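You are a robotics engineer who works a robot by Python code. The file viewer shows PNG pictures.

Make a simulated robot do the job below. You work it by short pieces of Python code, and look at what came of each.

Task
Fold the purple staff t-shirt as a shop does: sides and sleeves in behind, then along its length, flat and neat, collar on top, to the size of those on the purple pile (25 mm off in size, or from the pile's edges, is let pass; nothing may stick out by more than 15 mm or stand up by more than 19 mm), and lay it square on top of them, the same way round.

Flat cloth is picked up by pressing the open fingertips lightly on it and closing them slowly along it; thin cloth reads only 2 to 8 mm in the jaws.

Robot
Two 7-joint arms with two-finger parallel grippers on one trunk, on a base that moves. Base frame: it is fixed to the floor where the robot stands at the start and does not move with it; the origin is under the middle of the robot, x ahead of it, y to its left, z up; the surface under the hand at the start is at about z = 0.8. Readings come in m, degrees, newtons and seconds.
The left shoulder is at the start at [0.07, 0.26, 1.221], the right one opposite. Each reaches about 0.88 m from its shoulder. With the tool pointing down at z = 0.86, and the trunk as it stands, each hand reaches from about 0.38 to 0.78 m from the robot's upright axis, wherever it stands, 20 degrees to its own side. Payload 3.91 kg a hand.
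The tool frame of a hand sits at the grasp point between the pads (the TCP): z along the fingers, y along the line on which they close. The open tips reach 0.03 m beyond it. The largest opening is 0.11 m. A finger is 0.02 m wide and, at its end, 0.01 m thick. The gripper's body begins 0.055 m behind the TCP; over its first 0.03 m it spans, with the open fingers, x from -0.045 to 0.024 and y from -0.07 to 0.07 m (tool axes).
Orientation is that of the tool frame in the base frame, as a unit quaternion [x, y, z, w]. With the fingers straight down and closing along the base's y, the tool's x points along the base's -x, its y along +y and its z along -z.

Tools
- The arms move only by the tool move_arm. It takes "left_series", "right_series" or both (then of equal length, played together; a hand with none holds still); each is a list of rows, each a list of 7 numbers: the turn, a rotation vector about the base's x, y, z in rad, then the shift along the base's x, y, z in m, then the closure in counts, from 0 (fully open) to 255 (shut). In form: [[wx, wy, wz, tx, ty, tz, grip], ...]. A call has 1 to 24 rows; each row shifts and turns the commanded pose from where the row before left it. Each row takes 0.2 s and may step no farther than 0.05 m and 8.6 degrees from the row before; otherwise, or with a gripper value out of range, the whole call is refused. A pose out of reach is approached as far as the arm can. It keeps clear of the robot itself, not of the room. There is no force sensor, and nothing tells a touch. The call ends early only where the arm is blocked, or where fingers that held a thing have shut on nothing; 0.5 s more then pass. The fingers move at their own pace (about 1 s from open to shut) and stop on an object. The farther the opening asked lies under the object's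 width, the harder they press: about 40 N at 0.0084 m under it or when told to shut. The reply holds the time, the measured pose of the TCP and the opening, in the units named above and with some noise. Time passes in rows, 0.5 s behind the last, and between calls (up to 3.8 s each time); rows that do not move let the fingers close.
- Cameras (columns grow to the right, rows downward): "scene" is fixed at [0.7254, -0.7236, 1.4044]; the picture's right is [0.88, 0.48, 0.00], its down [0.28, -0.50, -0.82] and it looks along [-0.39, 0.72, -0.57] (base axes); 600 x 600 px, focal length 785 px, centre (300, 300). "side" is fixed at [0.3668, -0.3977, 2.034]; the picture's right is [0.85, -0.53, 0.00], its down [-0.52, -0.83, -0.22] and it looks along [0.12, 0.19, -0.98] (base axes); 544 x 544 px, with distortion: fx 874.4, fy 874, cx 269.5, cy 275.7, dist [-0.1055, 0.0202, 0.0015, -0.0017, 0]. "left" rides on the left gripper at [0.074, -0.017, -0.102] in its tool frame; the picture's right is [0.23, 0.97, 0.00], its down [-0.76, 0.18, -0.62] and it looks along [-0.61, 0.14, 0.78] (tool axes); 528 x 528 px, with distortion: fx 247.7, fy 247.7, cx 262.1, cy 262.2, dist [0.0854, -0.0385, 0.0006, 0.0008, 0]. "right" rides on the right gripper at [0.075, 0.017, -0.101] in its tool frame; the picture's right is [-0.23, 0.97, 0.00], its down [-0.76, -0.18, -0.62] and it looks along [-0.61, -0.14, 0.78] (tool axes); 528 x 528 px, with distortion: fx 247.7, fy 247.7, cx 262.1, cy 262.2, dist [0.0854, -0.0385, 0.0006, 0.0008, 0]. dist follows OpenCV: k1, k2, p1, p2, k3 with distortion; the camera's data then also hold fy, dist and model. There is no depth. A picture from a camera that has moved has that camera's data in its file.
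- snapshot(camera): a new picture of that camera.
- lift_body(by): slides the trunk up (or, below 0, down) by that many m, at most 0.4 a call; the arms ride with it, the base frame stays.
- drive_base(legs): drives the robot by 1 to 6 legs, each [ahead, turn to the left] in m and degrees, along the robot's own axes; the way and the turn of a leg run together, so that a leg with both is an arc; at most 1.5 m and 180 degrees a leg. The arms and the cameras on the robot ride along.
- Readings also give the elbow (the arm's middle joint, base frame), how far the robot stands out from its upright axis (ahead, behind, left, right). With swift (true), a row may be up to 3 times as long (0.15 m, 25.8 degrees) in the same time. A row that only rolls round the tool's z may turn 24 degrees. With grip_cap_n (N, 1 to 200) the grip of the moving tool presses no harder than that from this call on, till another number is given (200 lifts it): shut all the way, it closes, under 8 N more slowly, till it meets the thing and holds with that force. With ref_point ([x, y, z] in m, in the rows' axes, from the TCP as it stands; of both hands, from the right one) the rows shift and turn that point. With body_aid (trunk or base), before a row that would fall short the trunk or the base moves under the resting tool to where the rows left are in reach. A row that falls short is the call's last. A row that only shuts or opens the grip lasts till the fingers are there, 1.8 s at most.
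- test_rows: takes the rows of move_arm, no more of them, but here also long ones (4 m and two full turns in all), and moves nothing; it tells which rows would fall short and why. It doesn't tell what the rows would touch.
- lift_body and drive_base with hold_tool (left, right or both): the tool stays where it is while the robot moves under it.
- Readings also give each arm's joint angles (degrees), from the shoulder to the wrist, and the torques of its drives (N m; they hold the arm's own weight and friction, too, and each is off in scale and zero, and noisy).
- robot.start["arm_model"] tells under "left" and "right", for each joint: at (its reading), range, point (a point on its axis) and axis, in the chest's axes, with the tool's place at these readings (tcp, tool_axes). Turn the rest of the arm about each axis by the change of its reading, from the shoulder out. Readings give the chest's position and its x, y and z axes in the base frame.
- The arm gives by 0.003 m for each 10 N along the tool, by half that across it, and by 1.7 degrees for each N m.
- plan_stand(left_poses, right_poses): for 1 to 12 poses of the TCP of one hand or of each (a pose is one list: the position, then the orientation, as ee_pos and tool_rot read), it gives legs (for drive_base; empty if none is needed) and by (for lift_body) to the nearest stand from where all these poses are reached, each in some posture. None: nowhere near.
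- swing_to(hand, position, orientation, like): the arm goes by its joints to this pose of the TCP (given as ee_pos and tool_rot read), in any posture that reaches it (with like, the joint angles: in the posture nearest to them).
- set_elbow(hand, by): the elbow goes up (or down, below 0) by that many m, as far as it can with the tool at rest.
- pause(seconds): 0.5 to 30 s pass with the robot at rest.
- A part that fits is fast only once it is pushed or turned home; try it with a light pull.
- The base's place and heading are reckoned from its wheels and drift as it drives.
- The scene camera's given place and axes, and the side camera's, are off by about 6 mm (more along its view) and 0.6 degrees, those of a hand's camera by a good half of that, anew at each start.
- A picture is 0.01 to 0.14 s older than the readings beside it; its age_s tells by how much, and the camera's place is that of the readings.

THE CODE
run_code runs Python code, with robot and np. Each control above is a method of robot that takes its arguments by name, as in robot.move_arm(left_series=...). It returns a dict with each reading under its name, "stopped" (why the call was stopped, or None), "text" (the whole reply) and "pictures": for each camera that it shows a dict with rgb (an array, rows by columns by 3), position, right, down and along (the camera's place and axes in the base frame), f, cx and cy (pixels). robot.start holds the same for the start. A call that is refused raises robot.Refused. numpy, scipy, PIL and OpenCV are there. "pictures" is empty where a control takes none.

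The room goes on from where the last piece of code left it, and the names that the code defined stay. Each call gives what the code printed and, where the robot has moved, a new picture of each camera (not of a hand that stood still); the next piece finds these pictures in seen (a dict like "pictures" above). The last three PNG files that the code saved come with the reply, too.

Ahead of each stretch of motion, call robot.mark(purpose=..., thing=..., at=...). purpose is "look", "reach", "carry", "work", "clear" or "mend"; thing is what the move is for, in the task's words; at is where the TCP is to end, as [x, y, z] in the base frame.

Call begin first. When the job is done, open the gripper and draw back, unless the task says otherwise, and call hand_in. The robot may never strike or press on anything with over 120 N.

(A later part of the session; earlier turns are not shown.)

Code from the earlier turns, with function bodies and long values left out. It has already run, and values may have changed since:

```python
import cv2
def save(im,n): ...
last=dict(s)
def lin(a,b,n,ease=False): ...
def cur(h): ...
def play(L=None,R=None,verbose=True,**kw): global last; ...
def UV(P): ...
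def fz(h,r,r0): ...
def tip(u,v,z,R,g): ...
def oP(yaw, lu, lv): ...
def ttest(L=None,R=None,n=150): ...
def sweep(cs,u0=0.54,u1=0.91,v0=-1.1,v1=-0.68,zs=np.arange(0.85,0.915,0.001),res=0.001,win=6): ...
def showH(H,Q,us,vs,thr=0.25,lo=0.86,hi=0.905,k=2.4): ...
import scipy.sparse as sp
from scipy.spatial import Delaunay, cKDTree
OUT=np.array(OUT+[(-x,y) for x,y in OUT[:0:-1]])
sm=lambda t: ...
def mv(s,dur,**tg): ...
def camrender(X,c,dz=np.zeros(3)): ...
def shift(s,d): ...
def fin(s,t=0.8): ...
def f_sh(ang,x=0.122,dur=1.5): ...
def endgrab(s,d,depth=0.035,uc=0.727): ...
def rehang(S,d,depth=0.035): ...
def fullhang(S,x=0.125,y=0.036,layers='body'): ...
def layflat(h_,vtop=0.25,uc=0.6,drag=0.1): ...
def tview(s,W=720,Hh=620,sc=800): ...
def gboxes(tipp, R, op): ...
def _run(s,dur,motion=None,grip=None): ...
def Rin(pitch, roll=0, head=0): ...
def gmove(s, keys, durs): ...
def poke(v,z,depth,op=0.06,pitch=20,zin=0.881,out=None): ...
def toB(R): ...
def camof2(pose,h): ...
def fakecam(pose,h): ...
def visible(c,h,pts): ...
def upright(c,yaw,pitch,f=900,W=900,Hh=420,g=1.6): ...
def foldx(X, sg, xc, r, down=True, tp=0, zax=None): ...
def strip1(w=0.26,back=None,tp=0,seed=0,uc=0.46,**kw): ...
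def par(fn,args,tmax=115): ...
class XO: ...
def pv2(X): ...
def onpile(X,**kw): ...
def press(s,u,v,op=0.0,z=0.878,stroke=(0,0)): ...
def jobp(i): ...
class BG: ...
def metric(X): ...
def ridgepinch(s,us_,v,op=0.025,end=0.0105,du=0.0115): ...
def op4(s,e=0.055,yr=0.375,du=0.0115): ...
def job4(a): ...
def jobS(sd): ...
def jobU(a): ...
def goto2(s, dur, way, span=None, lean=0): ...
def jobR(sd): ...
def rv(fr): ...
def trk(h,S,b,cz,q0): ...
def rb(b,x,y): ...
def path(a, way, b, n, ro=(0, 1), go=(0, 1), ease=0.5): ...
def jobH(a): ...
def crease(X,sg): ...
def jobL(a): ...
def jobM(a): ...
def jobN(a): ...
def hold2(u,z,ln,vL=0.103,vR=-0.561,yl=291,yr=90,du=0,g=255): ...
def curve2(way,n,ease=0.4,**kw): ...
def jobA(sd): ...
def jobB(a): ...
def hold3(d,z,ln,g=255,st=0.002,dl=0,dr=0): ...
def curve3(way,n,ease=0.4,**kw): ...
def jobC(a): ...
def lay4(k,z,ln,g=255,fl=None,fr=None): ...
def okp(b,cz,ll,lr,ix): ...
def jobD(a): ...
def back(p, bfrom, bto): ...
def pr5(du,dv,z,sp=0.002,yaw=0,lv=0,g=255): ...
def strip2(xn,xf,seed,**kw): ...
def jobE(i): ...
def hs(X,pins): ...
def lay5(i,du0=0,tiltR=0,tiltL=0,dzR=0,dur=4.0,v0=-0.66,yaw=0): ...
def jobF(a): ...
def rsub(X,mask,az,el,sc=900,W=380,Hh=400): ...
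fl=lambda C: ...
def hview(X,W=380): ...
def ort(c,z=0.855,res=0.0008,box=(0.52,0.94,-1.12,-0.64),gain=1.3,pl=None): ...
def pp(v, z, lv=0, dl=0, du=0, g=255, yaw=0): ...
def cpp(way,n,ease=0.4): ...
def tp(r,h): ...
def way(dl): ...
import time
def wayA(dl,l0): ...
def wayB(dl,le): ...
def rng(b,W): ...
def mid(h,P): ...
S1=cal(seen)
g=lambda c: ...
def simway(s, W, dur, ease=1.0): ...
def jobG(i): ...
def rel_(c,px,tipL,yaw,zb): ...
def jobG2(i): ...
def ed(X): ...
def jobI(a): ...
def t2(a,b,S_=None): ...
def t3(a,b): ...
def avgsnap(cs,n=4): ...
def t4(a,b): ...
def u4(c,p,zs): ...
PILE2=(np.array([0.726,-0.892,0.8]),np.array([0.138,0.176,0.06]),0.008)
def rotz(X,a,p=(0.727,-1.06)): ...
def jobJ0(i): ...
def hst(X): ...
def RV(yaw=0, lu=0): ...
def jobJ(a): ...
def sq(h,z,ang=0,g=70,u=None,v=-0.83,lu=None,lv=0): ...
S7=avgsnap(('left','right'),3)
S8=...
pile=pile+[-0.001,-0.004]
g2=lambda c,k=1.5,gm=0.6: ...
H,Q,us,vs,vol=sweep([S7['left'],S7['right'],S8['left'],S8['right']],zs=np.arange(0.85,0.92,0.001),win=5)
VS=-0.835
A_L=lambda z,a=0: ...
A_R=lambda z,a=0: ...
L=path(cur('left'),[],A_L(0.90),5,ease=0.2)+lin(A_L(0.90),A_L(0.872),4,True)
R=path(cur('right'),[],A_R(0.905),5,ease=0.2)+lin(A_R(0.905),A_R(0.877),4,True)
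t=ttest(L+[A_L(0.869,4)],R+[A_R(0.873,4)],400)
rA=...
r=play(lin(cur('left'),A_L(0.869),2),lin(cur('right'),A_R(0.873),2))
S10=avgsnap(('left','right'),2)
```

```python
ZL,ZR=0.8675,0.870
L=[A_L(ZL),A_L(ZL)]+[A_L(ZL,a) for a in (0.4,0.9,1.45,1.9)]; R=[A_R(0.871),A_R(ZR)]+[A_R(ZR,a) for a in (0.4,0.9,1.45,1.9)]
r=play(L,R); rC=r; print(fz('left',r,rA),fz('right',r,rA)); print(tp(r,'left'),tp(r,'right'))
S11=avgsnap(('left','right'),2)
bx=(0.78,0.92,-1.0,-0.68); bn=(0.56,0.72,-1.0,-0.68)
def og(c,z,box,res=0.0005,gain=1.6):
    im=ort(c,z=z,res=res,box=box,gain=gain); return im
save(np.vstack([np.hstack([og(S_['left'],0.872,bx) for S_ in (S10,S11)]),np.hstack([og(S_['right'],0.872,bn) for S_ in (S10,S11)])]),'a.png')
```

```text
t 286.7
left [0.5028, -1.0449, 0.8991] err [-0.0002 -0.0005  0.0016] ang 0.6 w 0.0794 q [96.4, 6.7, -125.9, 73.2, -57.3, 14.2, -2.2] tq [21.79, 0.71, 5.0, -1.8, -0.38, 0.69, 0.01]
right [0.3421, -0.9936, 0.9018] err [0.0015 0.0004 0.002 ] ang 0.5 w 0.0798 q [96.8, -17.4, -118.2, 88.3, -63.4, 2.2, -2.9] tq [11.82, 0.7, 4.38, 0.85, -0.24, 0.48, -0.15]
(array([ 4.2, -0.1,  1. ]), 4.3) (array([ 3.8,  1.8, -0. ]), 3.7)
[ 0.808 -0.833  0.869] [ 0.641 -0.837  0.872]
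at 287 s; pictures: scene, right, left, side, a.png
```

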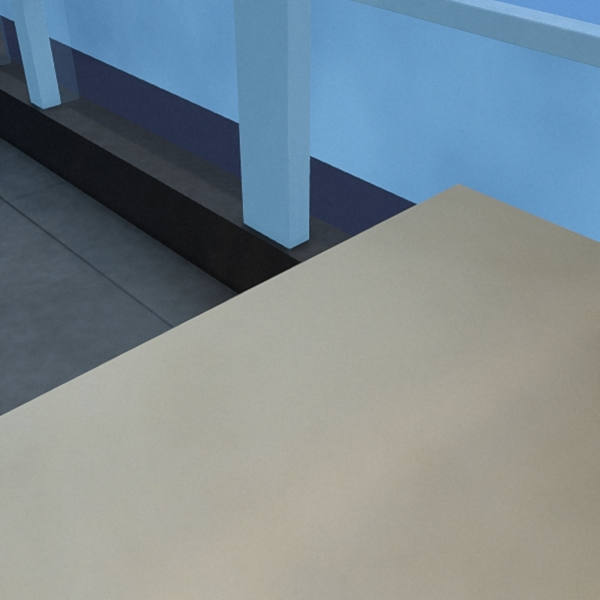

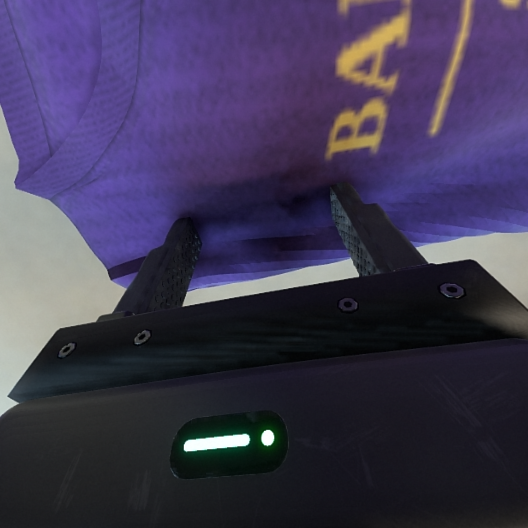

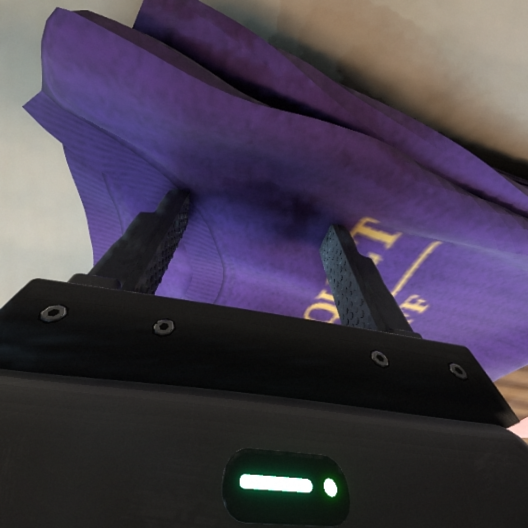

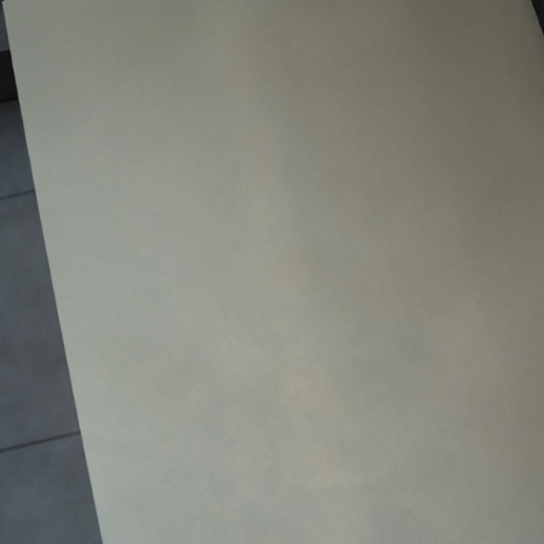

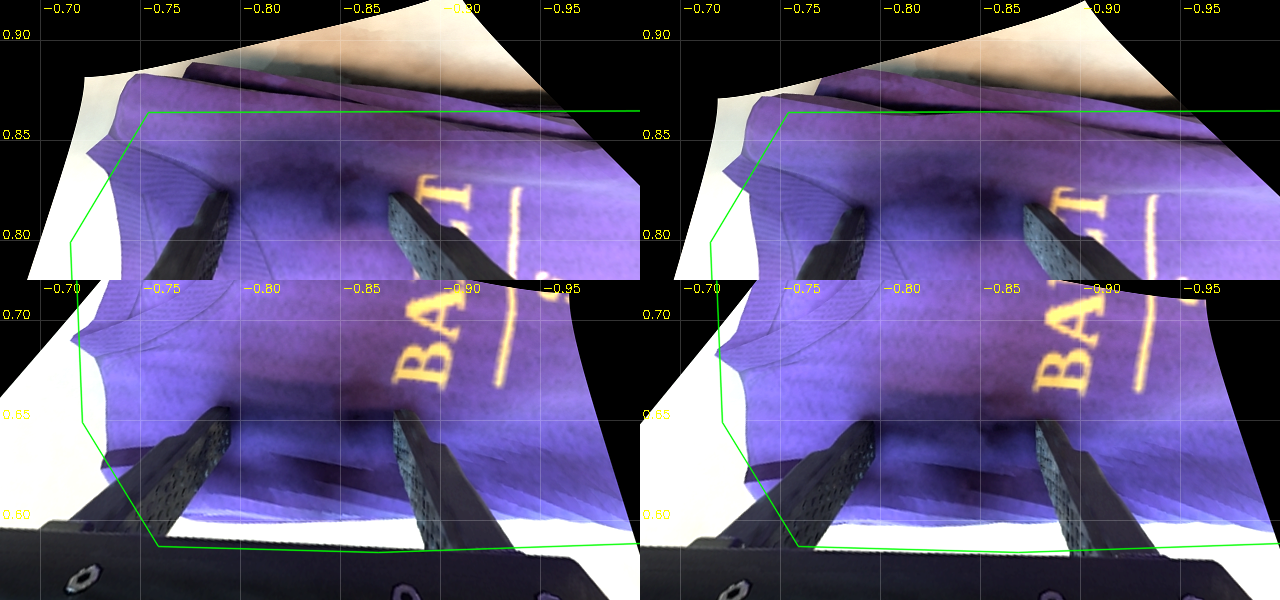

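```python
print(OUT.round(3).tolist())
CL3=[dict(c=0.016,mu=0.55,G=0.4),dict(c=0.0185,mu=0.45,G=0.4),dict(c=0.0145,mu=0.4,G=0.4),dict(c=0.016,mu=0.7,G=0.4)]
def jobK0(i):
    s=strip2(0.139,0.122,20+i,Ls=22.,**CL3[i]); vr=0.283-0.368; k=abs(s.X[:,1]-vr)<0.02; a,b=s.X[k,0].min()-0.002,s.X[k,0].max()+0.002
    ridgepinch(s,(a+0.069,b-0.06),vr); mv(s,2.2,R=[0,0,0.44],L=[0,0,0.44]); s.drag=4; s.run(0.5)
    p=(s.pins['R'][2][0]+s.pins['L'][2][0])/2; s.hs=(s.pins['L'][2][0][0]-s.pins['R'][2][0][0])/2
    shift(s,[0.728-p[0],-0.66-p[1],1.225-p[2]]); s.pile=PILE2; s.mup=0.9; s.drag=3; d=0.009
    simway(s,[[-0.66,1.225,0,0,0,0],[-0.67,1.213,15,7,0,d]],0.5); s.run(0.3); X1=s.X.copy(); s.drag=1.5
    simway(s,[[-0.670,1.213,15,7,0,d],[-0.656,1.207,19,7,0,d],[-0.652,1.188,19,7,0,d],[-0.655,1.161,18.5,7,0,d],[-0.684,1.135,15,7,0,d],[-0.745,1.103,11,7,0,d],[-0.855,1.027,8,9,-0.007,d],[-0.968,0.94,10,9,-0.012,d/2],[-1.023,0.893,13,9,-0.008,0],[-1.057,0.867,14,9,-0.004,0]],4.2); fin(s,0.6)
    return 'w %.3f '%(b-a)+ed(s.X)+' '+hst(s.X),s.X,X1
bg=BG(jobK0,[0,1,2,3]); OK0=bg.wait(110)
for o in OK0: print(o[0])
```

```text
[[0.0, 0.022], [0.05, 0.017], [0.078, 0.0], [0.093, 0.015], [0.21, 0.06], [0.385, 0.17], [0.295, 0.307], [0.25, 0.288], [0.25, 0.706], [-0.25, 0.706], [-0.25, 0.288], [-0.295, 0.307], [-0.385, 0.17], [-0.21, 0.06], [-0.093, 0.015], [-0.078, 0.0], [-0.05, 0.017]]
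4 of 4
w 0.261 567/866 571/862 590/850 592/859 591/864 tips [[0.794, -0.712], [0.637, -0.713]] med 881 max 906
w 0.259 568/878 574/869 593/853 588/862 589/865 tips [[0.807, -0.712], [0.651, -0.712]] med 879 max 902
w 0.262 568/865 571/860 585/850 592/863 588/875 tips [[0.794, -0.71], [0.637, -0.712]] med 881 max 902
w 0.261 571/876 574/867 590/850 592/860 594/865 tips [[0.8, -0.712], [0.642, -0.712]] med 879 max 904
at 287 s; pictures: none, as the robot has not moved
```

```python
save(np.vstack([np.hstack([pv2(o[1]),cv2.resize(hview(o[1]),(280,294))]) for o in OK0]),'a.png')
ims=[np.vstack([camrender(o[2],S1['left'])[10:320,190:420],camrender(o[2],S1['right'])[0:310,170:400]]) for o in OK0]
save(np.hstack([np.vstack([g(S1['left'])[10:320,190:420],g(S1['right'])[0:310,170:400]])]+ims),'b.png')
```

```text
at 287 s; pictures: a.png, b.png
```

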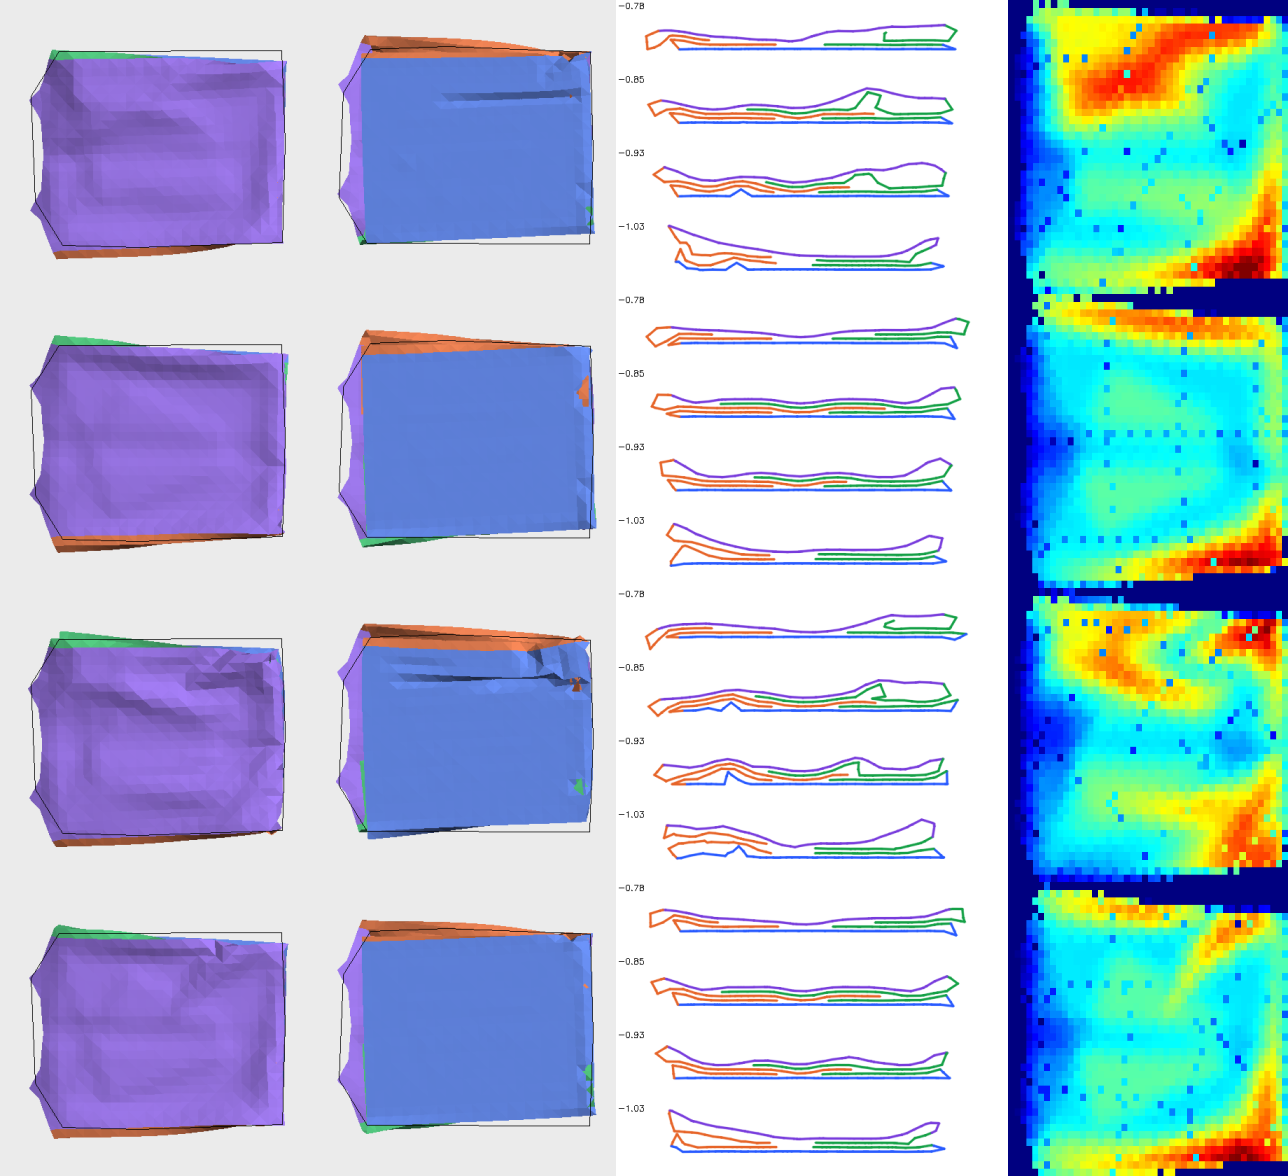

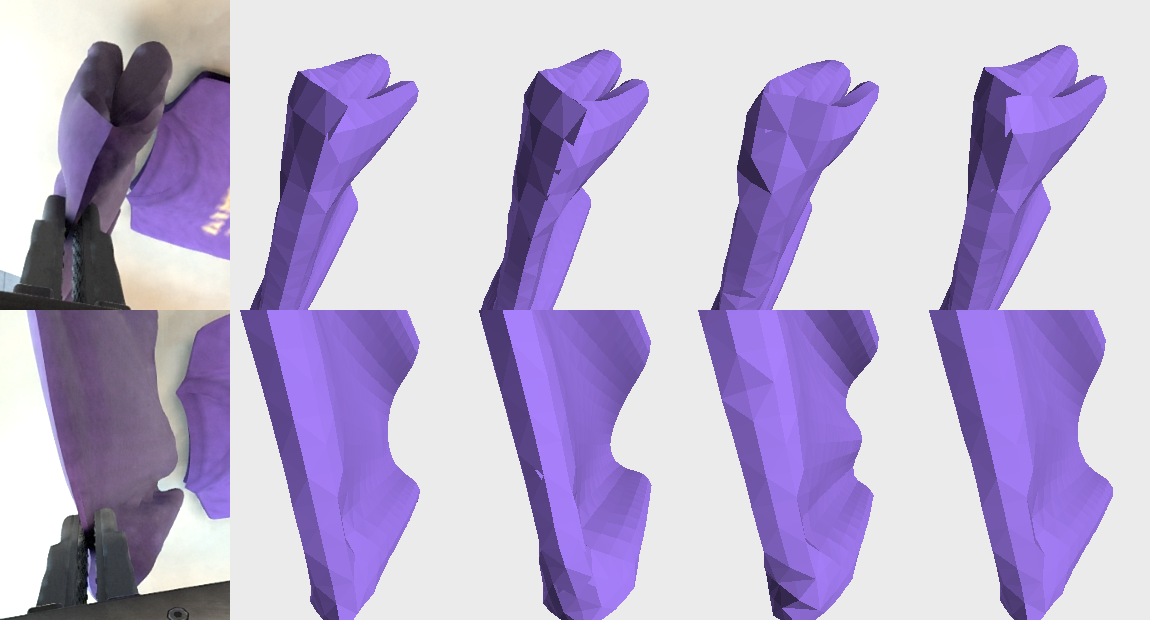

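```python
class S2D:
    # x=u, z ; unit area weight (mass 1 per m)
    def __init__(s,chains,c=0.014,mu=0.5,mup=0.9,muf=1.0,th=0.0042,h=0.004):
        s.X=np.vstack(chains).astype(float); s.V=np.zeros_like(s.X); s.id=np.concatenate([np.full(len(c_),i) for i,c_ in enumerate(chains)]); s.n=len(s.X)
        s.e=np.nonzero(s.id[:-1]==s.id[1:])[0]; s.b=np.nonzero(s.id[:-2]==s.id[2:])[0]; s.h=h; s.m=h; s.B=9.81*c**3; s.mu=mu; s.mup=mup; s.muf=muf; s.th=th
        s.ks=9.81*8/h; s.dt=0.00015; s.sp=np.zeros(2*s.n); s.gs=np.zeros(s.n); s.fs=np.zeros(s.n); s.drag=6; s.pin=None
    def con(s):
        X=s.X; a=X[s.e]; b=X[s.e+1]; pr=cKDTree(X).sparse_distance_matrix(cKDTree((a+b)/2),0.0075,output_type='ndarray'); i,t=pr['i'],s.e[pr['j']]
        k=(abs(i-t-0.5)>2.6)|(s.id[i]!=s.id[t]); i,t=i[k],t[k]; e=X[t+1]-X[t]; w=np.clip(((X[i]-X[t])*e).sum(1)/(e*e).sum(1),0,1); d=X[i]-X[t]-w[:,None]*e; L=np.linalg.norm(d,axis=1)+1e-9
        tg=np.gradient(X,axis=0); en=np.nonzero(np.diff(s.id))[0]; tg[en]=tg[en-1]; tg[en+1]=tg[en+2]
        key=2*i+(tg[i,0]*d[:,1]-tg[i,1]*d[:,0]>0); o=np.lexsort((L,key)); o=o[np.r_[True,key[o][1:]!=key[o][:-1]]]
        s.key=key[o]; n=d[o]/L[o,None]; tt=np.c_[-n[:,1],n[:,0]]; nc=len(o); W=np.c_[np.ones(nc),w[o]-1,-w[o]]; I=np.c_[i[o],t[o],t[o]+1]
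        mk=lambda n:sp.csr_matrix(((W[:,:,None]*n[:,None,:]).ravel(),(2*I[:,:,None]+np.arange(2)).ravel(),np.arange(nc+1)*6),(nc,2*s.n))
        s.J=sp.vstack([mk(n),mk(tt)]).tocsr(); s.JT=s.J.T.tocsr(); s.nc=nc
    def run(s,dur,fing=None,pin=None):
        dt=s.dt; nb=20; NB=int(round(dur/dt/nb)); m=s.m; kc=m*1500.**2; cc=m*500.; X,V=s.X,s.V
        for b in range(NB):
            s.con(); cs=s.sp[s.key]; nc=s.nc
            q=np.abs(X-[0.7255,0.8])-np.array([0.138-0.003,0.057]); qp=np.maximum(q,0); l=np.linalg.norm(qp,axis=1)+1e-9; gn=qp/l[:,None]*np.sign(X-[0.7255,0.8]); gd=l-0.003
            gi=np.nonzero(gd<0.006)[0]; gn=gn[gi]; go=(X[gi]*gn).sum(1)-gd[gi]+s.th/2; gv=np.zeros((len(gi),2)); gm=np.full(len(gi),s.mup); gsp=s.gs[gi]; ng=len(gi)
            if fing is not None:
                (p0,a0,w_),(p1,a1,_)=fing(b/NB),fing((b+1)/NB); Rf=lambda a:np.array([[np.cos(a),-np.sin(a)],[np.sin(a),np.cos(a)]])
                lc=(X-p0)@Rf(a0)-[0,0.04]; q=np.abs(lc)-np.array([w_/2-0.002,0.038]); qp=np.maximum(q,0); l=np.linalg.norm(qp,axis=1); nn=qp/(l[:,None]+1e-12); ins=l<1e-9; nn[ins]=np.eye(2)[q[ins].argmax(1)]; fd=np.where(ins,q.max(1),l)-0.002
                fi=np.nonzero(fd<0.006)[0]; fn_=(nn*np.sign(lc))[fi]@Rf(a0).T; fv=((lc[fi]+[0,0.04])@Rf(a1).T+p1-X[fi])/(nb*dt)
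                go=np.r_[go,(X[fi]*fn_).sum(1)-fd[fi]+s.th/2]; gn=np.vstack([gn,fn_]); gv=np.vstack([gv,fv]); gm=np.r_[gm,np.full(len(fi),s.muf)]; gsp=np.r_[gsp,s.fs[fi]]; gi=np.r_[gi,fi]
            gt=np.c_[-gn[:,1],gn[:,0]]; na=len(gi); mk=lambda n:sp.csr_matrix((n.ravel(),(2*gi[:,None]+np.arange(2)).ravel(),np.arange(na+1)*2),(na,2*s.n))
            J=sp.vstack([s.J[:nc],mk(gn),s.J[nc:],mk(gt)]).tocsr(); JT=J.T.tocsr(); N=nc+na; off=np.r_[np.full(nc,s.th),go]; v0=np.r_[np.zeros(nc),(gv*gn).sum(1),np.zeros(nc),(gv*gt).sum(1)]; MU=np.r_[np.full(nc,s.mu),gm]; SP=np.r_[cs,gsp]; kk=np.r_[np.full(nc,0.5),np.ones(na)]
            if pin is not None: pi,pt=pin((b+1)/NB); pv=(pt-X[pi,0])/(nb*dt)
            for it in range(nb):
                Y=X+V*dt*0.5; e=Y[s.e+1]-Y[s.e]; L=np.sqrt((e*e).sum(1)); F=(s.ks*(L-s.h)/L)[:,None]*e; f=np.zeros_like(X); f[s.e]+=F; f[s.e+1]-=F
                Y=X+V*0.0008; K=(Y[s.b]-2*Y[s.b+1]+Y[s.b+2])*(s.B/s.h**3); f[s.b]-=K; f[s.b+1]+=2*K; f[s.b+2]-=K; f[:,1]-=9.81*m
                dv=J@V.ravel()-v0; pen=off-(J@X.ravel())[:N]; off=off+v0[:N]*dt; fn=np.where(pen>0,np.maximum(kk*(kc*pen-cc*dv[:N]),0),0)
                SP-=0.5*kk*kc*dt*dv[N:]; ft=SP-0.5*kk*cc*dv[N:]; sc=np.minimum(1,MU*fn/(abs(ft)+1e-15)); SP*=sc
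                f+=(JT@np.r_[fn,ft*sc]).reshape(-1,2); V*=1-s.drag*dt; V+=f*(dt/m)
                if pin is not None: V[pi,0]=pv
                X+=V*dt
            s.sp[:]=0; s.sp[s.key]=SP[:nc]; s.gs[:]=0; s.gs[gi[:ng]]=SP[nc:nc+ng]; s.fs[:]=0; s.fs[gi[ng:]]=SP[nc+ng:]
        return s
def poly(pts,h=0.004):
    pts=np.array(pts,float); l=np.r_[0,np.cumsum(np.linalg.norm(np.diff(pts,axis=0),axis=1))]; t=np.arange(0,l[-1],h); return np.c_[np.interp(t,l,pts[:,0]),np.interp(t,l,pts[:,1])]
def arc(cx,cz,r,a0,a1): a=np.radians(np.linspace(a0,a1,12)); return np.c_[cx+r*np.cos(a),cz+r*np.sin(a)].tolist()
def sec0(hn=0.602,hf=0.886,tn=0.597,tf=0.872,**kw):
    r=0.007; z=0.8625
    hem=poly([[0.74,z+2*r]]+arc(hn+r+0.004,z+r,r,90,270)+arc(hf-r-0.004,z+r,r,-90,90)+[[0.783,z+2*r]])
    z=0.8625+2*r+0.005
    top=poly([[0.745,z]]+arc(tn+r+0.004,z+r,r,270,90)+arc(tf-r-0.004,z+r,r,90,-90)+[[0.76,z]])
    s=S2D([hem,top],**kw); s.drag=25; s.run(0.45); s.drag=6; return s
def d2(s,fg=None,x0=0.57,x1=0.93,sc=2000):
    im=np.full((int(0.085*sc),int((x1-x0)*sc),3),255,np.uint8); P=lambda p:(np.c_[(np.array(p)[:,0]-x0)*sc,(0.925-np.array(p)[:,1])*sc]*16).astype(np.int32)
    cv2.fillPoly(im,[P([[0.5875,0.8],[0.8635,0.8],[0.8635,0.86],[0.5875,0.86]])],(200,200,200),cv2.LINE_AA,4)
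    for i,col in enumerate([(40,90,255),(140,40,200)]): cv2.polylines(im,[P(s.X[s.id==i])],False,col,3,cv2.LINE_AA,4)
    if fg is not None:
        p,a,w_=fg; Rf=np.array([[np.cos(a),-np.sin(a)],[np.sin(a),np.cos(a)]]); cv2.polylines(im,[P(np.array([[-w_/2,0],[w_/2,0],[w_/2,0.08],[-w_/2,0.08]])@Rf.T+p)],True,(0,0,0),1,cv2.LINE_AA,4)
    return im
def m2(s):
    h_,t_=s.X[s.id==0],s.X[s.id==1]; f=lambda x:int(round(1000*x))
    return 'hem %d/%d top %d/%d  zn %d zf %d zmid %d flapend %d'%(f(h_[:,0].min()-.002),f(h_[:,0].max()+.002),f(t_[:,0].min()-.002),f(t_[:,0].max()+.002),f(s.X[s.X[:,0]<0.67,1].max()+.002),f(s.X[s.X[:,0]>0.78,1].max()+.002),f(t_[abs(t_[:,0]-0.70)<0.01,1].max()+.002),f(h_[-1,0]))
def job20(a):
    s=sec0(c=a[0],mu=a[1]); return '%s '%(a,)+m2(s),s
t0=time.time(); O20=par(job20,[(0.010,0.5),(0.012,0.5),(0.014,0.5),(0.017,0.5)]); print(time.time()-t0)
for o in O20: print(o[0])
save(np.vstack([d2(o[1]) for o in O20]),'a.png')
```

```text
Traceback (most recent call last):
_pickle.PicklingError: Can't pickle <class 'S2D'>: attribute lookup S2D on builtins failed
Traceback (most recent call last):
_pickle.PicklingError: Can't pickle <class 'S2D'>: attribute lookup S2D on builtins failed
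115.17369484901428
Traceback (most recent call last):
  File "code217", line 62, in <module>
    save(np.vstack([d2(o[1]) for o in O20]),'a.png')
         ~~~~~~~~~^^^^^^^^^^^^^^^^^^^^^^^^^
ValueError: need at least one array to concatenate
at 287 s; pictures: none, as the robot has not moved
```

```python
def job20(a):
    s=sec0(c=a[0],mu=a[1]); return '%s '%(a,)+m2(s),s.__dict__,d2(s)
t0=time.time(); O20=par(job20,[(0.010,0.5),(0.012,0.5),(0.014,0.5),(0.017,0.5)],60); print(time.time()-t0)
for o in O20: print(o[0])
save(np.vstack([o[2] for o in O20]),'a.png')
```

```text
1.351292371749878
(0.01, 0.5) hem 602/879 top 598/872  zn 881 zf 880 zmid 877 flapend 784
(0.012, 0.5) hem 602/882 top 599/871  zn 885 zf 882 zmid 877 flapend 784
(0.014, 0.5) hem 603/883 top 600/870  zn 888 zf 885 zmid 877 flapend 784
(0.017, 0.5) hem 603/884 top 602/869  zn 893 zf 888 zmid 877 flapend 784
at 287 s; pictures: a.png
```

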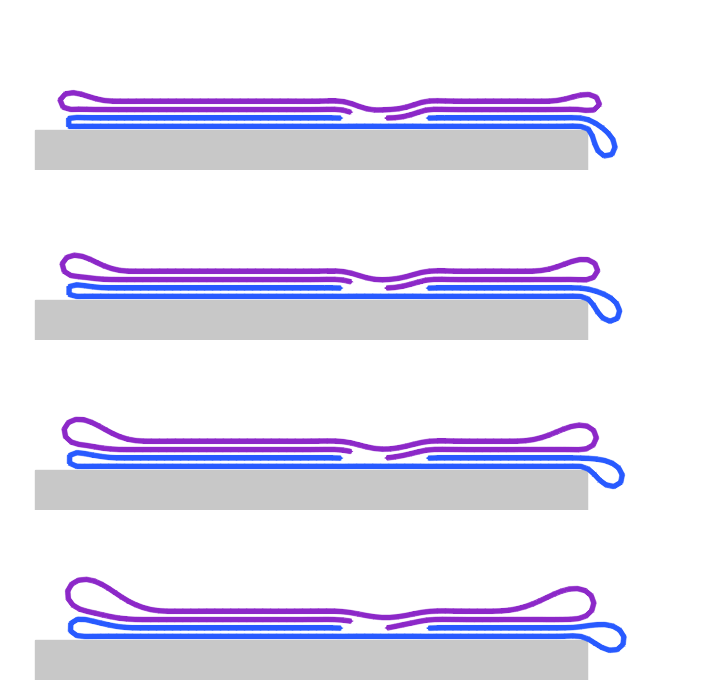

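```python
def fstroke(s,K,D,w=0.02,pin=None,ims=None):
    # K: (u of tip centre, z, lean deg) ; lean>0: the tip is farther in (-u) than the upper finger
    for a,b,d in zip(K[:-1],K[1:],D):
        a,b=np.array(a,float),np.array(b,float)
        def fg(t): k=a+(b-a)*sm(t); return (k[:2],-np.radians(k[2]),w)
        s.run(d,fg)
        if ims is not None: ims.append(d2(s,fg(1),x0=0.76,x1=0.93,sc=1600))
    return s
STK={'flat':[(0.908,0.843,0),(0.890,0.843,0),(0.878,0.843,0),(0.91,0.843,0)],
     'upin':[(0.908,0.838,0),(0.890,0.846,0),(0.876,0.858,0),(0.91,0.858,0)],
     'upin+':[(0.908,0.838,0),(0.885,0.85,0),(0.866,0.864,0),(0.91,0.864,0)],
     'lean':[(0.905,0.843,20),(0.885,0.843,20),(0.8745,0.846,20),(0.91,0.846,20)],
     'leanup':[(0.905,0.838,20),(0.883,0.848,20),(0.868,0.863,20),(0.91,0.86,20)],
     'flatlow':[(0.908,0.861,0),(0.885,0.861,0),(0.868,0.861,0),(0.91,0.861,0)]}
def job21(a):
    nm,c,mu,muf=a; s=sec0(c=c,mu=mu,muf=muf,hf=0.889,tf=0.875); m0=m2(s); ims=[]
    fstroke(s,STK[nm],[0.4,0.4,0.5],ims=ims); s.run(0.3); ims[-1]=d2(s,None,x0=0.57,x1=0.93,sc=1600)
    return '%s '%(a,)+m0+' -> '+m2(s),None,np.hstack(ims)
O21=par(job21,[(nm,0.0185,mu,muf) for nm in STK for mu,muf in ((0.4,1.0),(0.7,1.0),(0.7,0.5))],100)
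for o in O21: print(o[0])
save(np.vstack([o[2] for o in O21[1::3]]),'a.png')
```

```text
('flat', 0.0185, 0.4, 1.0) hem 603/886 top 602/871  zn 895 zf 889 zmid 877 flapend 786 -> hem 603/886 top 602/871  zn 895 zf 889 zmid 877 flapend 786
('flat', 0.0185, 0.7, 1.0) hem 603/886 top 602/871  zn 895 zf 889 zmid 877 flapend 786 -> hem 603/886 top 602/871  zn 895 zf 889 zmid 877 flapend 786
('flat', 0.0185, 0.7, 0.5) hem 603/886 top 602/871  zn 895 zf 889 zmid 877 flapend 786 -> hem 603/886 top 602/871  zn 895 zf 889 zmid 877 flapend 786
('upin', 0.0185, 0.4, 1.0) hem 603/886 top 602/871  zn 895 zf 889 zmid 877 flapend 786 -> hem 603/886 top 602/871  zn 895 zf 890 zmid 877 flapend 786
('upin', 0.0185, 0.7, 1.0) hem 603/886 top 602/871  zn 895 zf 889 zmid 877 flapend 786 -> hem 603/886 top 602/871  zn 895 zf 890 zmid 877 flapend 786
('upin', 0.0185, 0.7, 0.5) hem 603/886 top 602/871  zn 895 zf 889 zmid 877 flapend 786 -> hem 603/886 top 602/871  zn 895 zf 890 zmid 877 flapend 786
('upin+', 0.0185, 0.4, 1.0) hem 603/886 top 602/871  zn 895 zf 889 zmid 877 flapend 786 -> hem 603/886 top 602/871  zn 895 zf 891 zmid 877 flapend 786
('upin+', 0.0185, 0.7, 1.0) hem 603/886 top 602/871  zn 895 zf 889 zmid 877 flapend 786 -> hem 603/886 top 602/871  zn 895 zf 890 zmid 877 flapend 786
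('upin+', 0.0185, 0.7, 0.5) hem 603/886 top 602/871  zn 895 zf 889 zmid 877 flapend 786 -> hem 603/886 top 602/871  zn 895 zf 891 zmid 877 flapend 786
('lean', 0.0185, 0.4, 1.0) hem 603/886 top 602/871  zn 895 zf 889 zmid 877 flapend 786 -> hem 603/886 top 602/871  zn 895 zf 889 zmid 877 flapend 786
('lean', 0.0185, 0.7, 1.0) hem 603/886 top 602/871  zn 895 zf 889 zmid 877 flapend 786 -> hem 603/886 top 602/871  zn 895 zf 889 zmid 877 flapend 786
('lean', 0.0185, 0.7, 0.5) hem 603/886 top 602/871  zn 895 zf 889 zmid 877 flapend 786 -> hem 603/886 top 602/871  zn 895 zf 889 zmid 877 flapend 786
('leanup', 0.0185, 0.4, 1.0) hem 603/886 top 602/871  zn 895 zf 889 zmid 877 flapend 786 -> hem 603/886 top 602/871  zn 895 zf 890 zmid 877 flapend 786
('leanup', 0.0185, 0.7, 1.0) hem 603/886 top 602/871  zn 895 zf 889 zmid 877 flapend 786 -> hem 603/886 top 602/871  zn 895 zf 890 zmid 877 flapend 786
('leanup', 0.0185, 0.7, 0.5) hem 603/886 top 602/871  zn 895 zf 889 zmid 877 flapend 786 -> hem 603/886 top 602/871  zn 895 zf 890 zmid 877 flapend 786
('flatlow', 0.0185, 0.4, 1.0) hem 603/886 top 602/871  zn 895 zf 889 zmid 877 flapend 786 -> hem 603/884 top 601/868  zn 895 zf 889 zmid 877 flapend 781
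('flatlow', 0.0185, 0.7, 1.0) hem 603/886 top 602/871  zn 895 zf 889 zmid 877 flapend 786 -> hem 603/886 top 602/871  zn 895 zf 890 zmid 877 flapend 786
('flatlow', 0.0185, 0.7, 0.5) hem 603/886 top 602/871  zn 895 zf 889 zmid 877 flapend 786 -> hem 603/886 top 602/871  zn 895 zf 889 zmid 877 flapend 786
at 287 s; pictures: a.png
```

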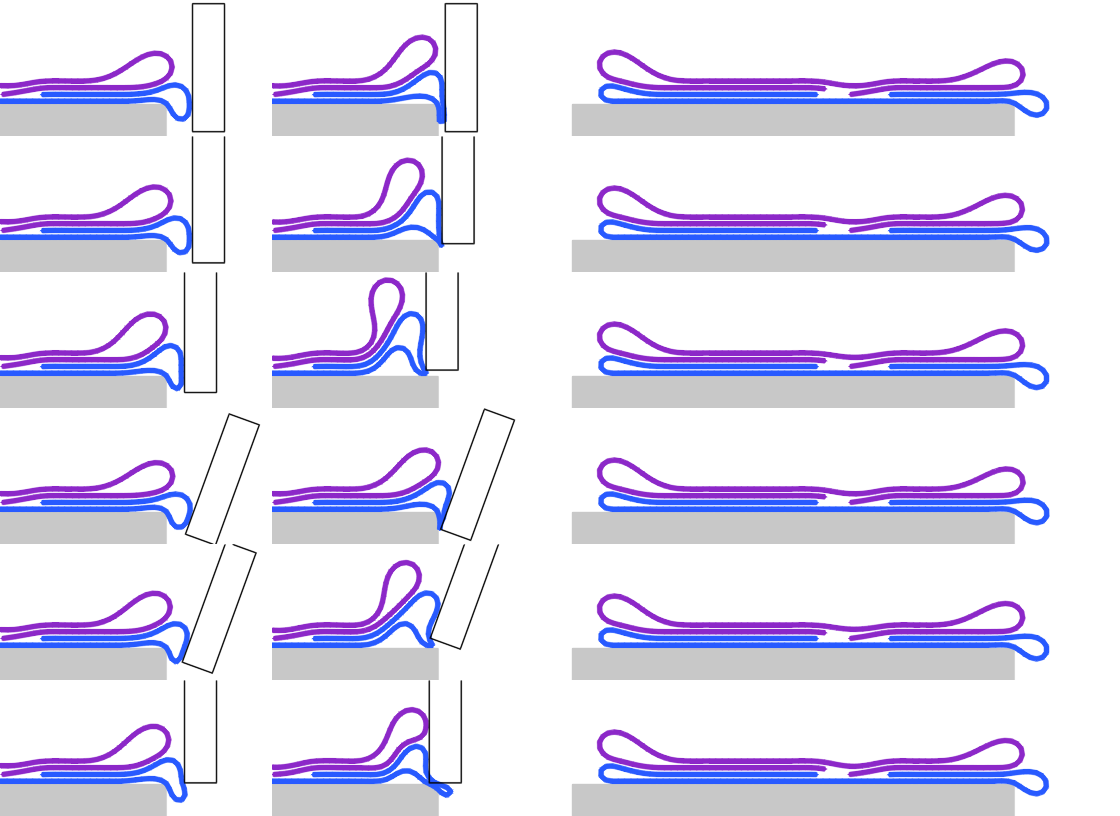

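```python
STK={'drag25':([(0.888,0.895,0),(0.886,0.867,0),(0.868,0.8675,0),(0.850,0.8675,0),(0.865,0.91,0)],[0.3,0.3,0.3,0.4]),
     'drag40':([(0.888,0.895,0),(0.886,0.867,0),(0.860,0.8675,0),(0.835,0.8675,0),(0.86,0.92,0)],[0.3,0.3,0.4,0.5]),
     'drag40l':([(0.888,0.895,35),(0.884,0.871,35),(0.855,0.8725,35),(0.83,0.8725,35),(0.89,0.905,35)],[0.3,0.3,0.4,0.5]),
     'drag55l':([(0.888,0.895,35),(0.884,0.871,35),(0.85,0.8725,35),(0.815,0.8725,35),(0.89,0.905,35)],[0.3,0.4,0.4,0.6]),
     'scoop':([(0.90,0.835,40),(0.876,0.85,40),(0.86,0.875,40),(0.835,0.895,40),(0.90,0.87,40)],[0.3,0.3,0.4,0.6]),
     'scoop2':([(0.90,0.835,60),(0.872,0.85,60),(0.85,0.89,60),(0.81,0.915,60),(0.90,0.87,60)],[0.3,0.3,0.4,0.6])}
def job21(a):
    nm,c,mu,muf=a; s=sec0(c=c,mu=mu,muf=muf,hf=0.889,tf=0.875); m0=m2(s); ims=[]
    fstroke(s,*STK[nm],ims=ims); s.run(0.3); ims[-1]=d2(s,None,x0=0.57,x1=0.93,sc=1600)
    return '%s '%(a,)+m2(s),None,np.hstack(ims)
O21=par(job21,[(nm,0.0185,mu,muf) for nm in STK for mu,muf in ((0.4,1.0),(0.7,1.0),(0.55,1.3))],100)
for o in O21: print(o[0])
save(np.vstack([o[2] for o in O21[2::3]]),'a.png')
```

```text
('drag25', 0.0185, 0.4, 1.0) hem 597/875 top 584/846  zn 890 zf 889 zmid 877 flapend 765
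('drag25', 0.0185, 0.7, 1.0) hem 601/878 top 593/853  zn 893 zf 890 zmid 877 flapend 769
('drag25', 0.0185, 0.55, 1.3) hem 598/872 top 587/848  zn 892 zf 891 zmid 877 flapend 758
('drag40', 0.0185, 0.4, 1.0) hem 589/867 top 570/832  zn 885 zf 889 zmid 877 flapend 750
('drag40', 0.0185, 0.7, 1.0) hem 602/870 top 596/851  zn 894 zf 891 zmid 877 flapend 752
('drag40', 0.0185, 0.55, 1.3) hem 591/866 top 573/835  zn 887 zf 889 zmid 877 flapend 746
('drag40l', 0.0185, 0.4, 1.0) hem 589/872 top 570/834  zn 885 zf 889 zmid 877 flapend 760
('drag40l', 0.0185, 0.7, 1.0) hem 599/874 top 588/850  zn 892 zf 889 zmid 877 flapend 761
('drag40l', 0.0185, 0.55, 1.3) hem 596/872 top 582/844  zn 889 zf 890 zmid 877 flapend 758
('drag55l', 0.0185, 0.4, 1.0) hem 581/863 top 558/816  zn 881 zf 889 zmid 877 flapend 741
('drag55l', 0.0185, 0.7, 1.0) hem 600/867 top 593/851  zn 893 zf 891 zmid 877 flapend 747
('drag55l', 0.0185, 0.55, 1.3) hem 591/864 top 572/834  zn 885 zf 889 zmid 877 flapend 743
('scoop', 0.0185, 0.4, 1.0) hem 603/884 top 603/871  zn 895 zf 890 zmid 877 flapend 786
('scoop', 0.0185, 0.7, 1.0) hem 603/885 top 603/872  zn 895 zf 888 zmid 877 flapend 786
('scoop', 0.0185, 0.55, 1.3) hem 603/886 top 603/872  zn 895 zf 887 zmid 877 flapend 786
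('scoop2', 0.0185, 0.4, 1.0) hem 603/886 top 602/824  zn 895 zf 899 zmid 877 flapend 786
('scoop2', 0.0185, 0.7, 1.0) hem 603/886 top 602/823  zn 895 zf 899 zmid 877 flapend 786
('scoop2', 0.0185, 0.55, 1.3) hem 603/886 top 602/824  zn 895 zf 899 zmid 877 flapend 786
at 287 s; pictures: a.png
```

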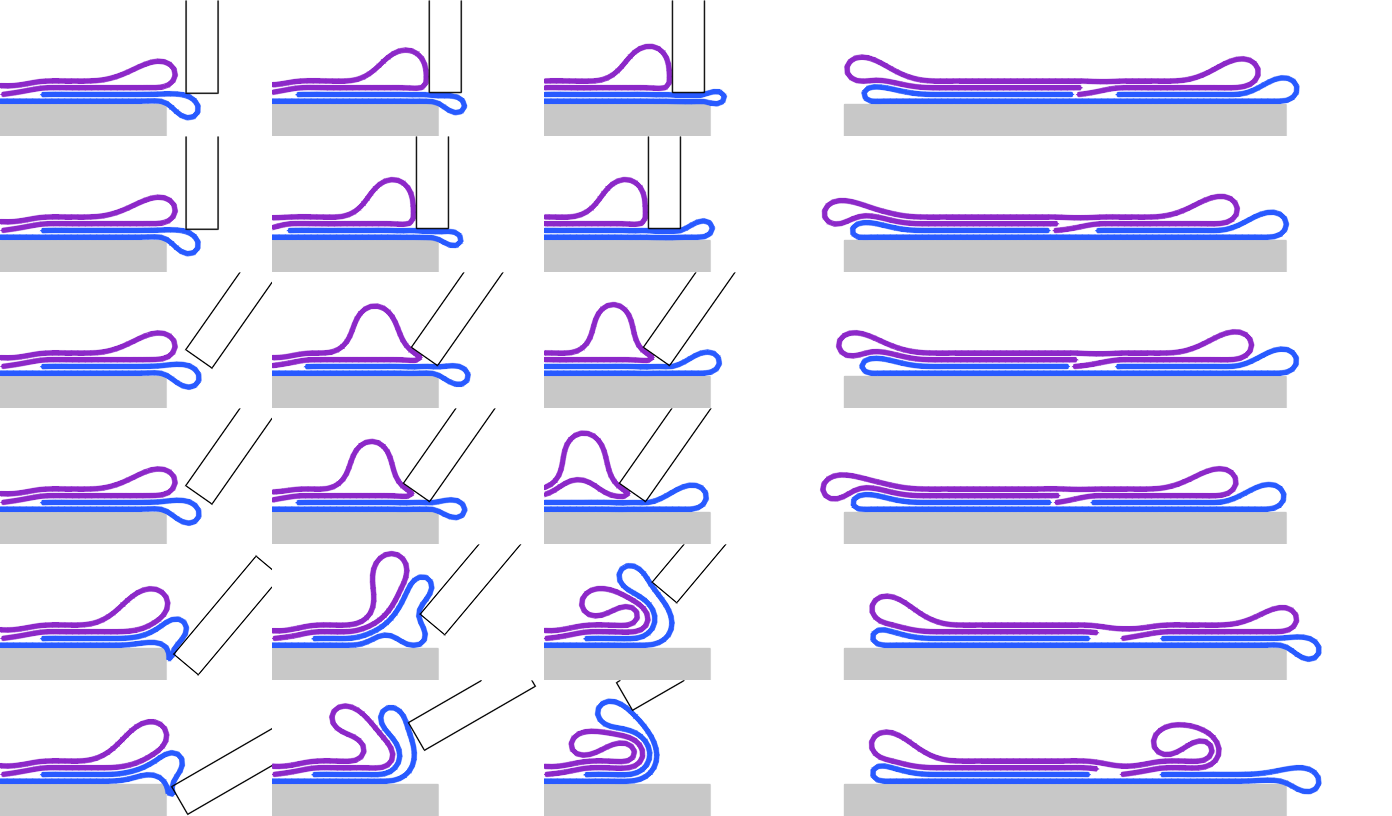

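```python
def job22(a):
    mu,f0,f1,n,hold,lean=a; s=sec0(c=0.0185,mu=mu,muf=1.1,hf=0.888,tf=0.861,tn=0.587); out=m2(s); ims=[]
    pi=np.nonzero((s.id==1)&(abs(s.X[:,0]-0.635)<0.006))[0]; px=s.X[pi,0].copy(); run0=s.run
    if hold: s.run=lambda d,fg=None:run0(d,fg,lambda t:(pi,px))
    dz=0.01*abs(np.sin(np.radians(lean)))
    for k in range(n):
        fstroke(s,[(f0+0.016,0.893,lean),(f0+0.010,0.8668+dz,lean),(f1+0.010,0.8668+dz,lean),(f1+0.016,0.885,lean),(f0+0.016,0.893,lean)],[0.3,0.4,0.2,0.2],ims=ims); s.run(0.15); out+='\n     -> '+m2(s)
    return '%s '%(a,)+out,None,np.hstack(ims[:2]+ims[-4:-2]+[d2(s,None,sc=1600)])
O22=par(job22,[(mu,0.861,f1,n,hold,0) for f1,n in ((0.846,2),(0.834,1)) for hold in (1,0) for mu in (0.4,0.7)],100)
for o in O22: print(o[0])
save(np.vstack([o[2] for o in O22]),'a.png')
```

```text
(0.4, 0.861, 0.846, 2, 1, 0) hem 603/885 top 590/857  zn 891 zf 889 zmid 877 flapend 784
     -> hem 603/879 top 590/850  zn 891 zf 890 zmid 877 flapend 771
     -> hem 603/872 top 590/848  zn 891 zf 890 zmid 877 flapend 758
(0.7, 0.861, 0.846, 2, 1, 0) hem 603/885 top 591/857  zn 891 zf 889 zmid 877 flapend 784
     -> hem 603/879 top 591/850  zn 891 zf 890 zmid 877 flapend 771
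     -> hem 603/872 top 591/848  zn 891 zf 890 zmid 877 flapend 759
(0.4, 0.861, 0.846, 2, 0, 0) hem 603/885 top 590/857  zn 891 zf 889 zmid 877 flapend 784
     -> hem 603/879 top 589/849  zn 890 zf 890 zmid 877 flapend 770
     -> hem 603/871 top 589/847  zn 890 zf 890 zmid 877 flapend 757
(0.7, 0.861, 0.846, 2, 0, 0) hem 603/885 top 591/857  zn 891 zf 889 zmid 877 flapend 784
     -> hem 603/879 top 590/850  zn 891 zf 890 zmid 877 flapend 771
     -> hem 603/872 top 590/848  zn 891 zf 890 zmid 877 flapend 759
(0.4, 0.861, 0.834, 1, 1, 0) hem 603/885 top 590/857  zn 891 zf 889 zmid 877 flapend 784
     -> hem 603/874 top 590/848  zn 891 zf 891 zmid 877 flapend 763
(0.7, 0.861, 0.834, 1, 1, 0) hem 603/885 top 591/857  zn 891 zf 889 zmid 877 flapend 784
     -> hem 603/874 top 591/847  zn 891 zf 891 zmid 877 flapend 763
(0.4, 0.861, 0.834, 1, 0, 0) hem 603/885 top 590/857  zn 891 zf 889 zmid 877 flapend 784
     -> hem 599/872 top 580/839  zn 886 zf 889 zmid 877 flapend 759
(0.7, 0.861, 0.834, 1, 0, 0) hem 603/885 top 591/857  zn 891 zf 889 zmid 877 flapend 784
     -> hem 602/874 top 587/845  zn 889 zf 890 zmid 877 flapend 762
at 287 s; pictures: a.png
```

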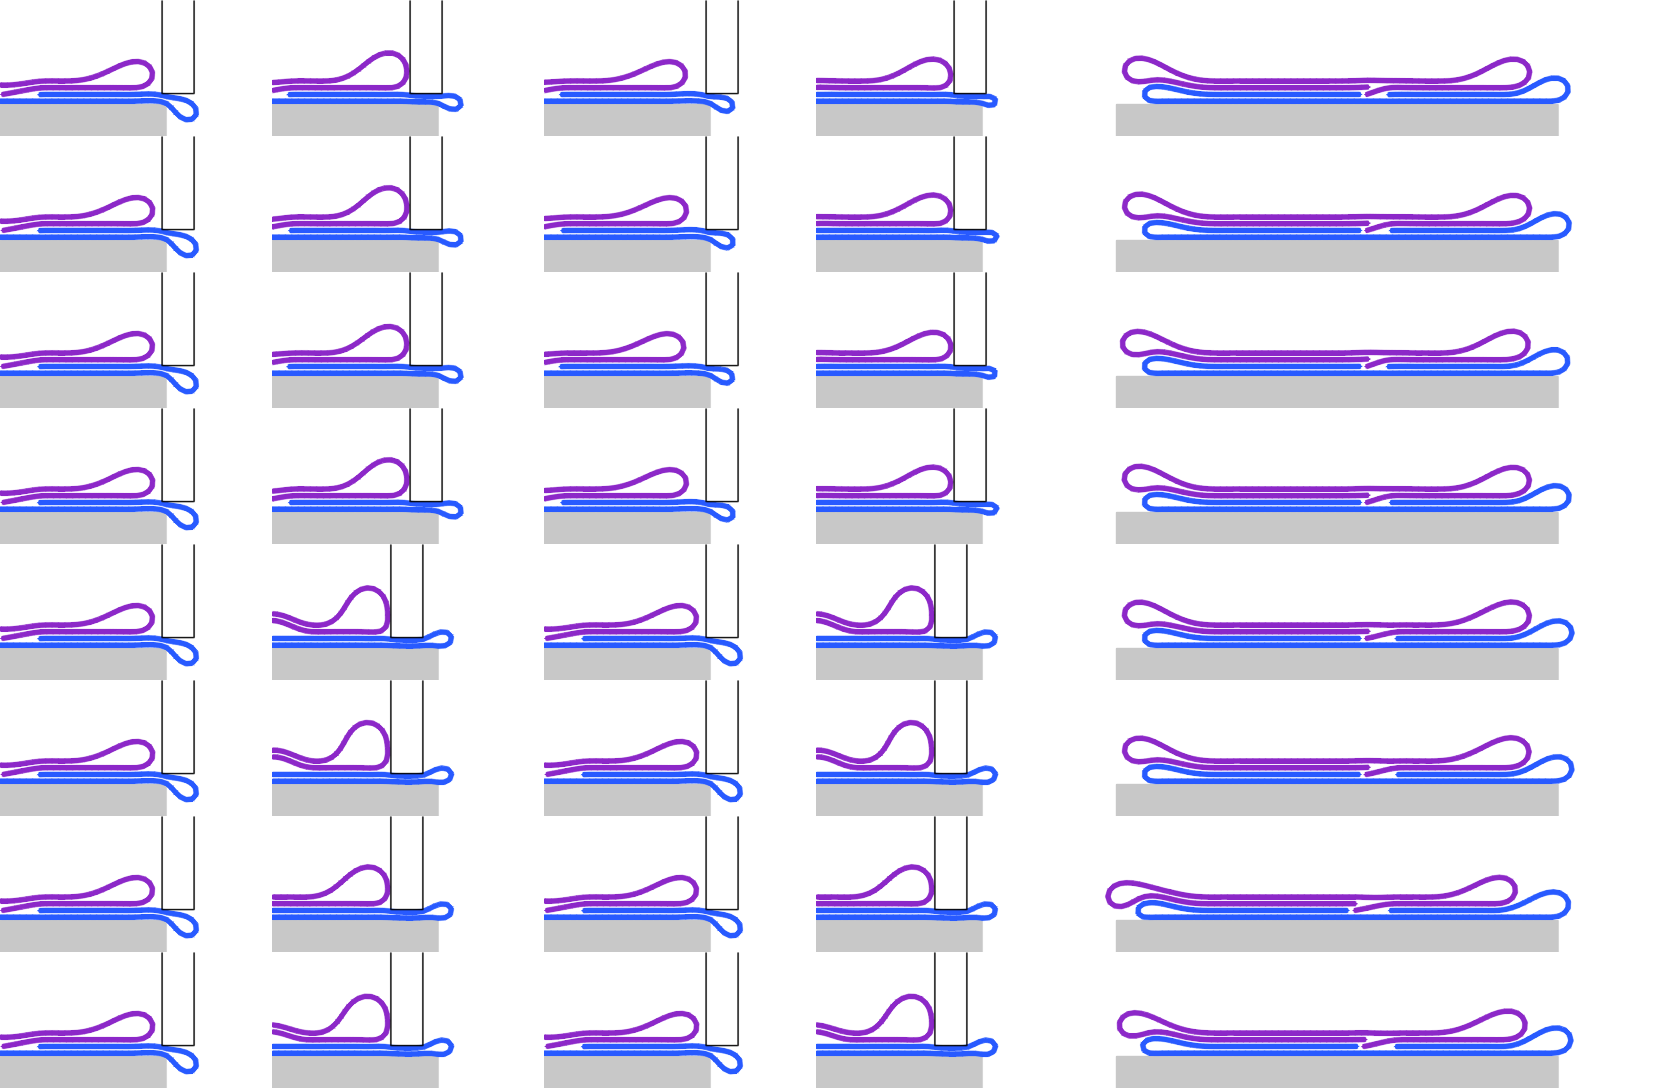

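```python
G5=139 # about 0.05 m open
def BR(u,z,a=0,lu=4,v=-0.82,g=G5):
    p=rotz(np.array([[u,v,z]]),a,np.array([0.85,-1.06]))[0]; return tip(*p,oP(180+a,lu,0),g)
Ls=[A_L(ZL,a) for a in (2.3,2.9,3.5,4.0,4.3)]; Rs=[A_R(ZR,a) for a in (2.3,2.9,3.5,4.0,4.3)]
for lu in (0,4,8):
    up_=A_L(0.90,4.3); L2=lin(Ls[-1],up_,2)+path(up_,[[0.83,-0.823,0.915]],BR(0.871,0.905,0,lu),5)
    L3=[BR(0.871,0.866,0,lu),BR(0.871,0.866,3,lu),BR(0.871,0.866,6,lu)]
    print(lu,ttest(Ls+L2+L3,Rs+[Rs[-1]]*10,300))
```

```text
0 ok
4 ok
8 ok
at 287 s; pictures: scene, side
```

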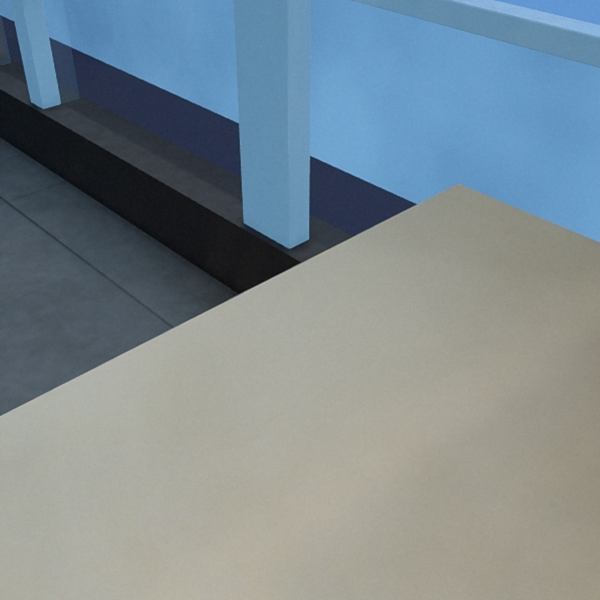

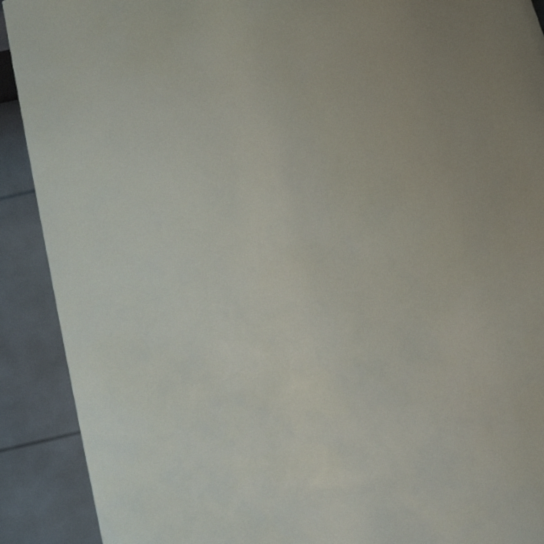

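```python
robot.mark(purpose='work',thing='purple staff t-shirt',at=[float(x) for x in Ls[-1][0]])
r=play(Ls,Rs); rD=r; print(fz('left',r,rA),fz('right',r,rA)); print(tp(r,'left'),tp(r,'right'))
S12=avgsnap(('left','right'),2)
save(np.vstack([np.hstack([og(S_['left'],0.868,bx) for S_ in (S10,S12)]),np.hstack([og(S_['right'],0.88,bn) for S_ in (S10,S12)])]),'a.png')
```

```text
t 288.3
left [0.4956, -1.0392, 0.8992] err [ 0.0007 -0.0009  0.0017] ang 0.2 w 0.0794 q [96.3, 7.7, -124.8, 75.7, -58.1, 13.0, 1.1] tq [22.48, 0.65, 5.32, -1.9, -0.4, 0.62, 0.04]
right [0.332, -0.995, 0.9018] err [ 0.0014 -0.0002  0.002 ] ang 0.8 w 0.0798 q [97.1, -16.4, -118.2, 91.4, -63.1, 0.9, -3.8] tq [11.74, 0.68, 3.76, -0.24, -0.48, 0.43, -0.08]
(array([ 4.2, -0.1, -0.4]), 2.8) (array([2.3, 2.1, 1.3]), 4.3)
[ 0.799 -0.83   0.869] [ 0.632 -0.841  0.872]
at 289 s; pictures: scene, right, left, side, a.png
```

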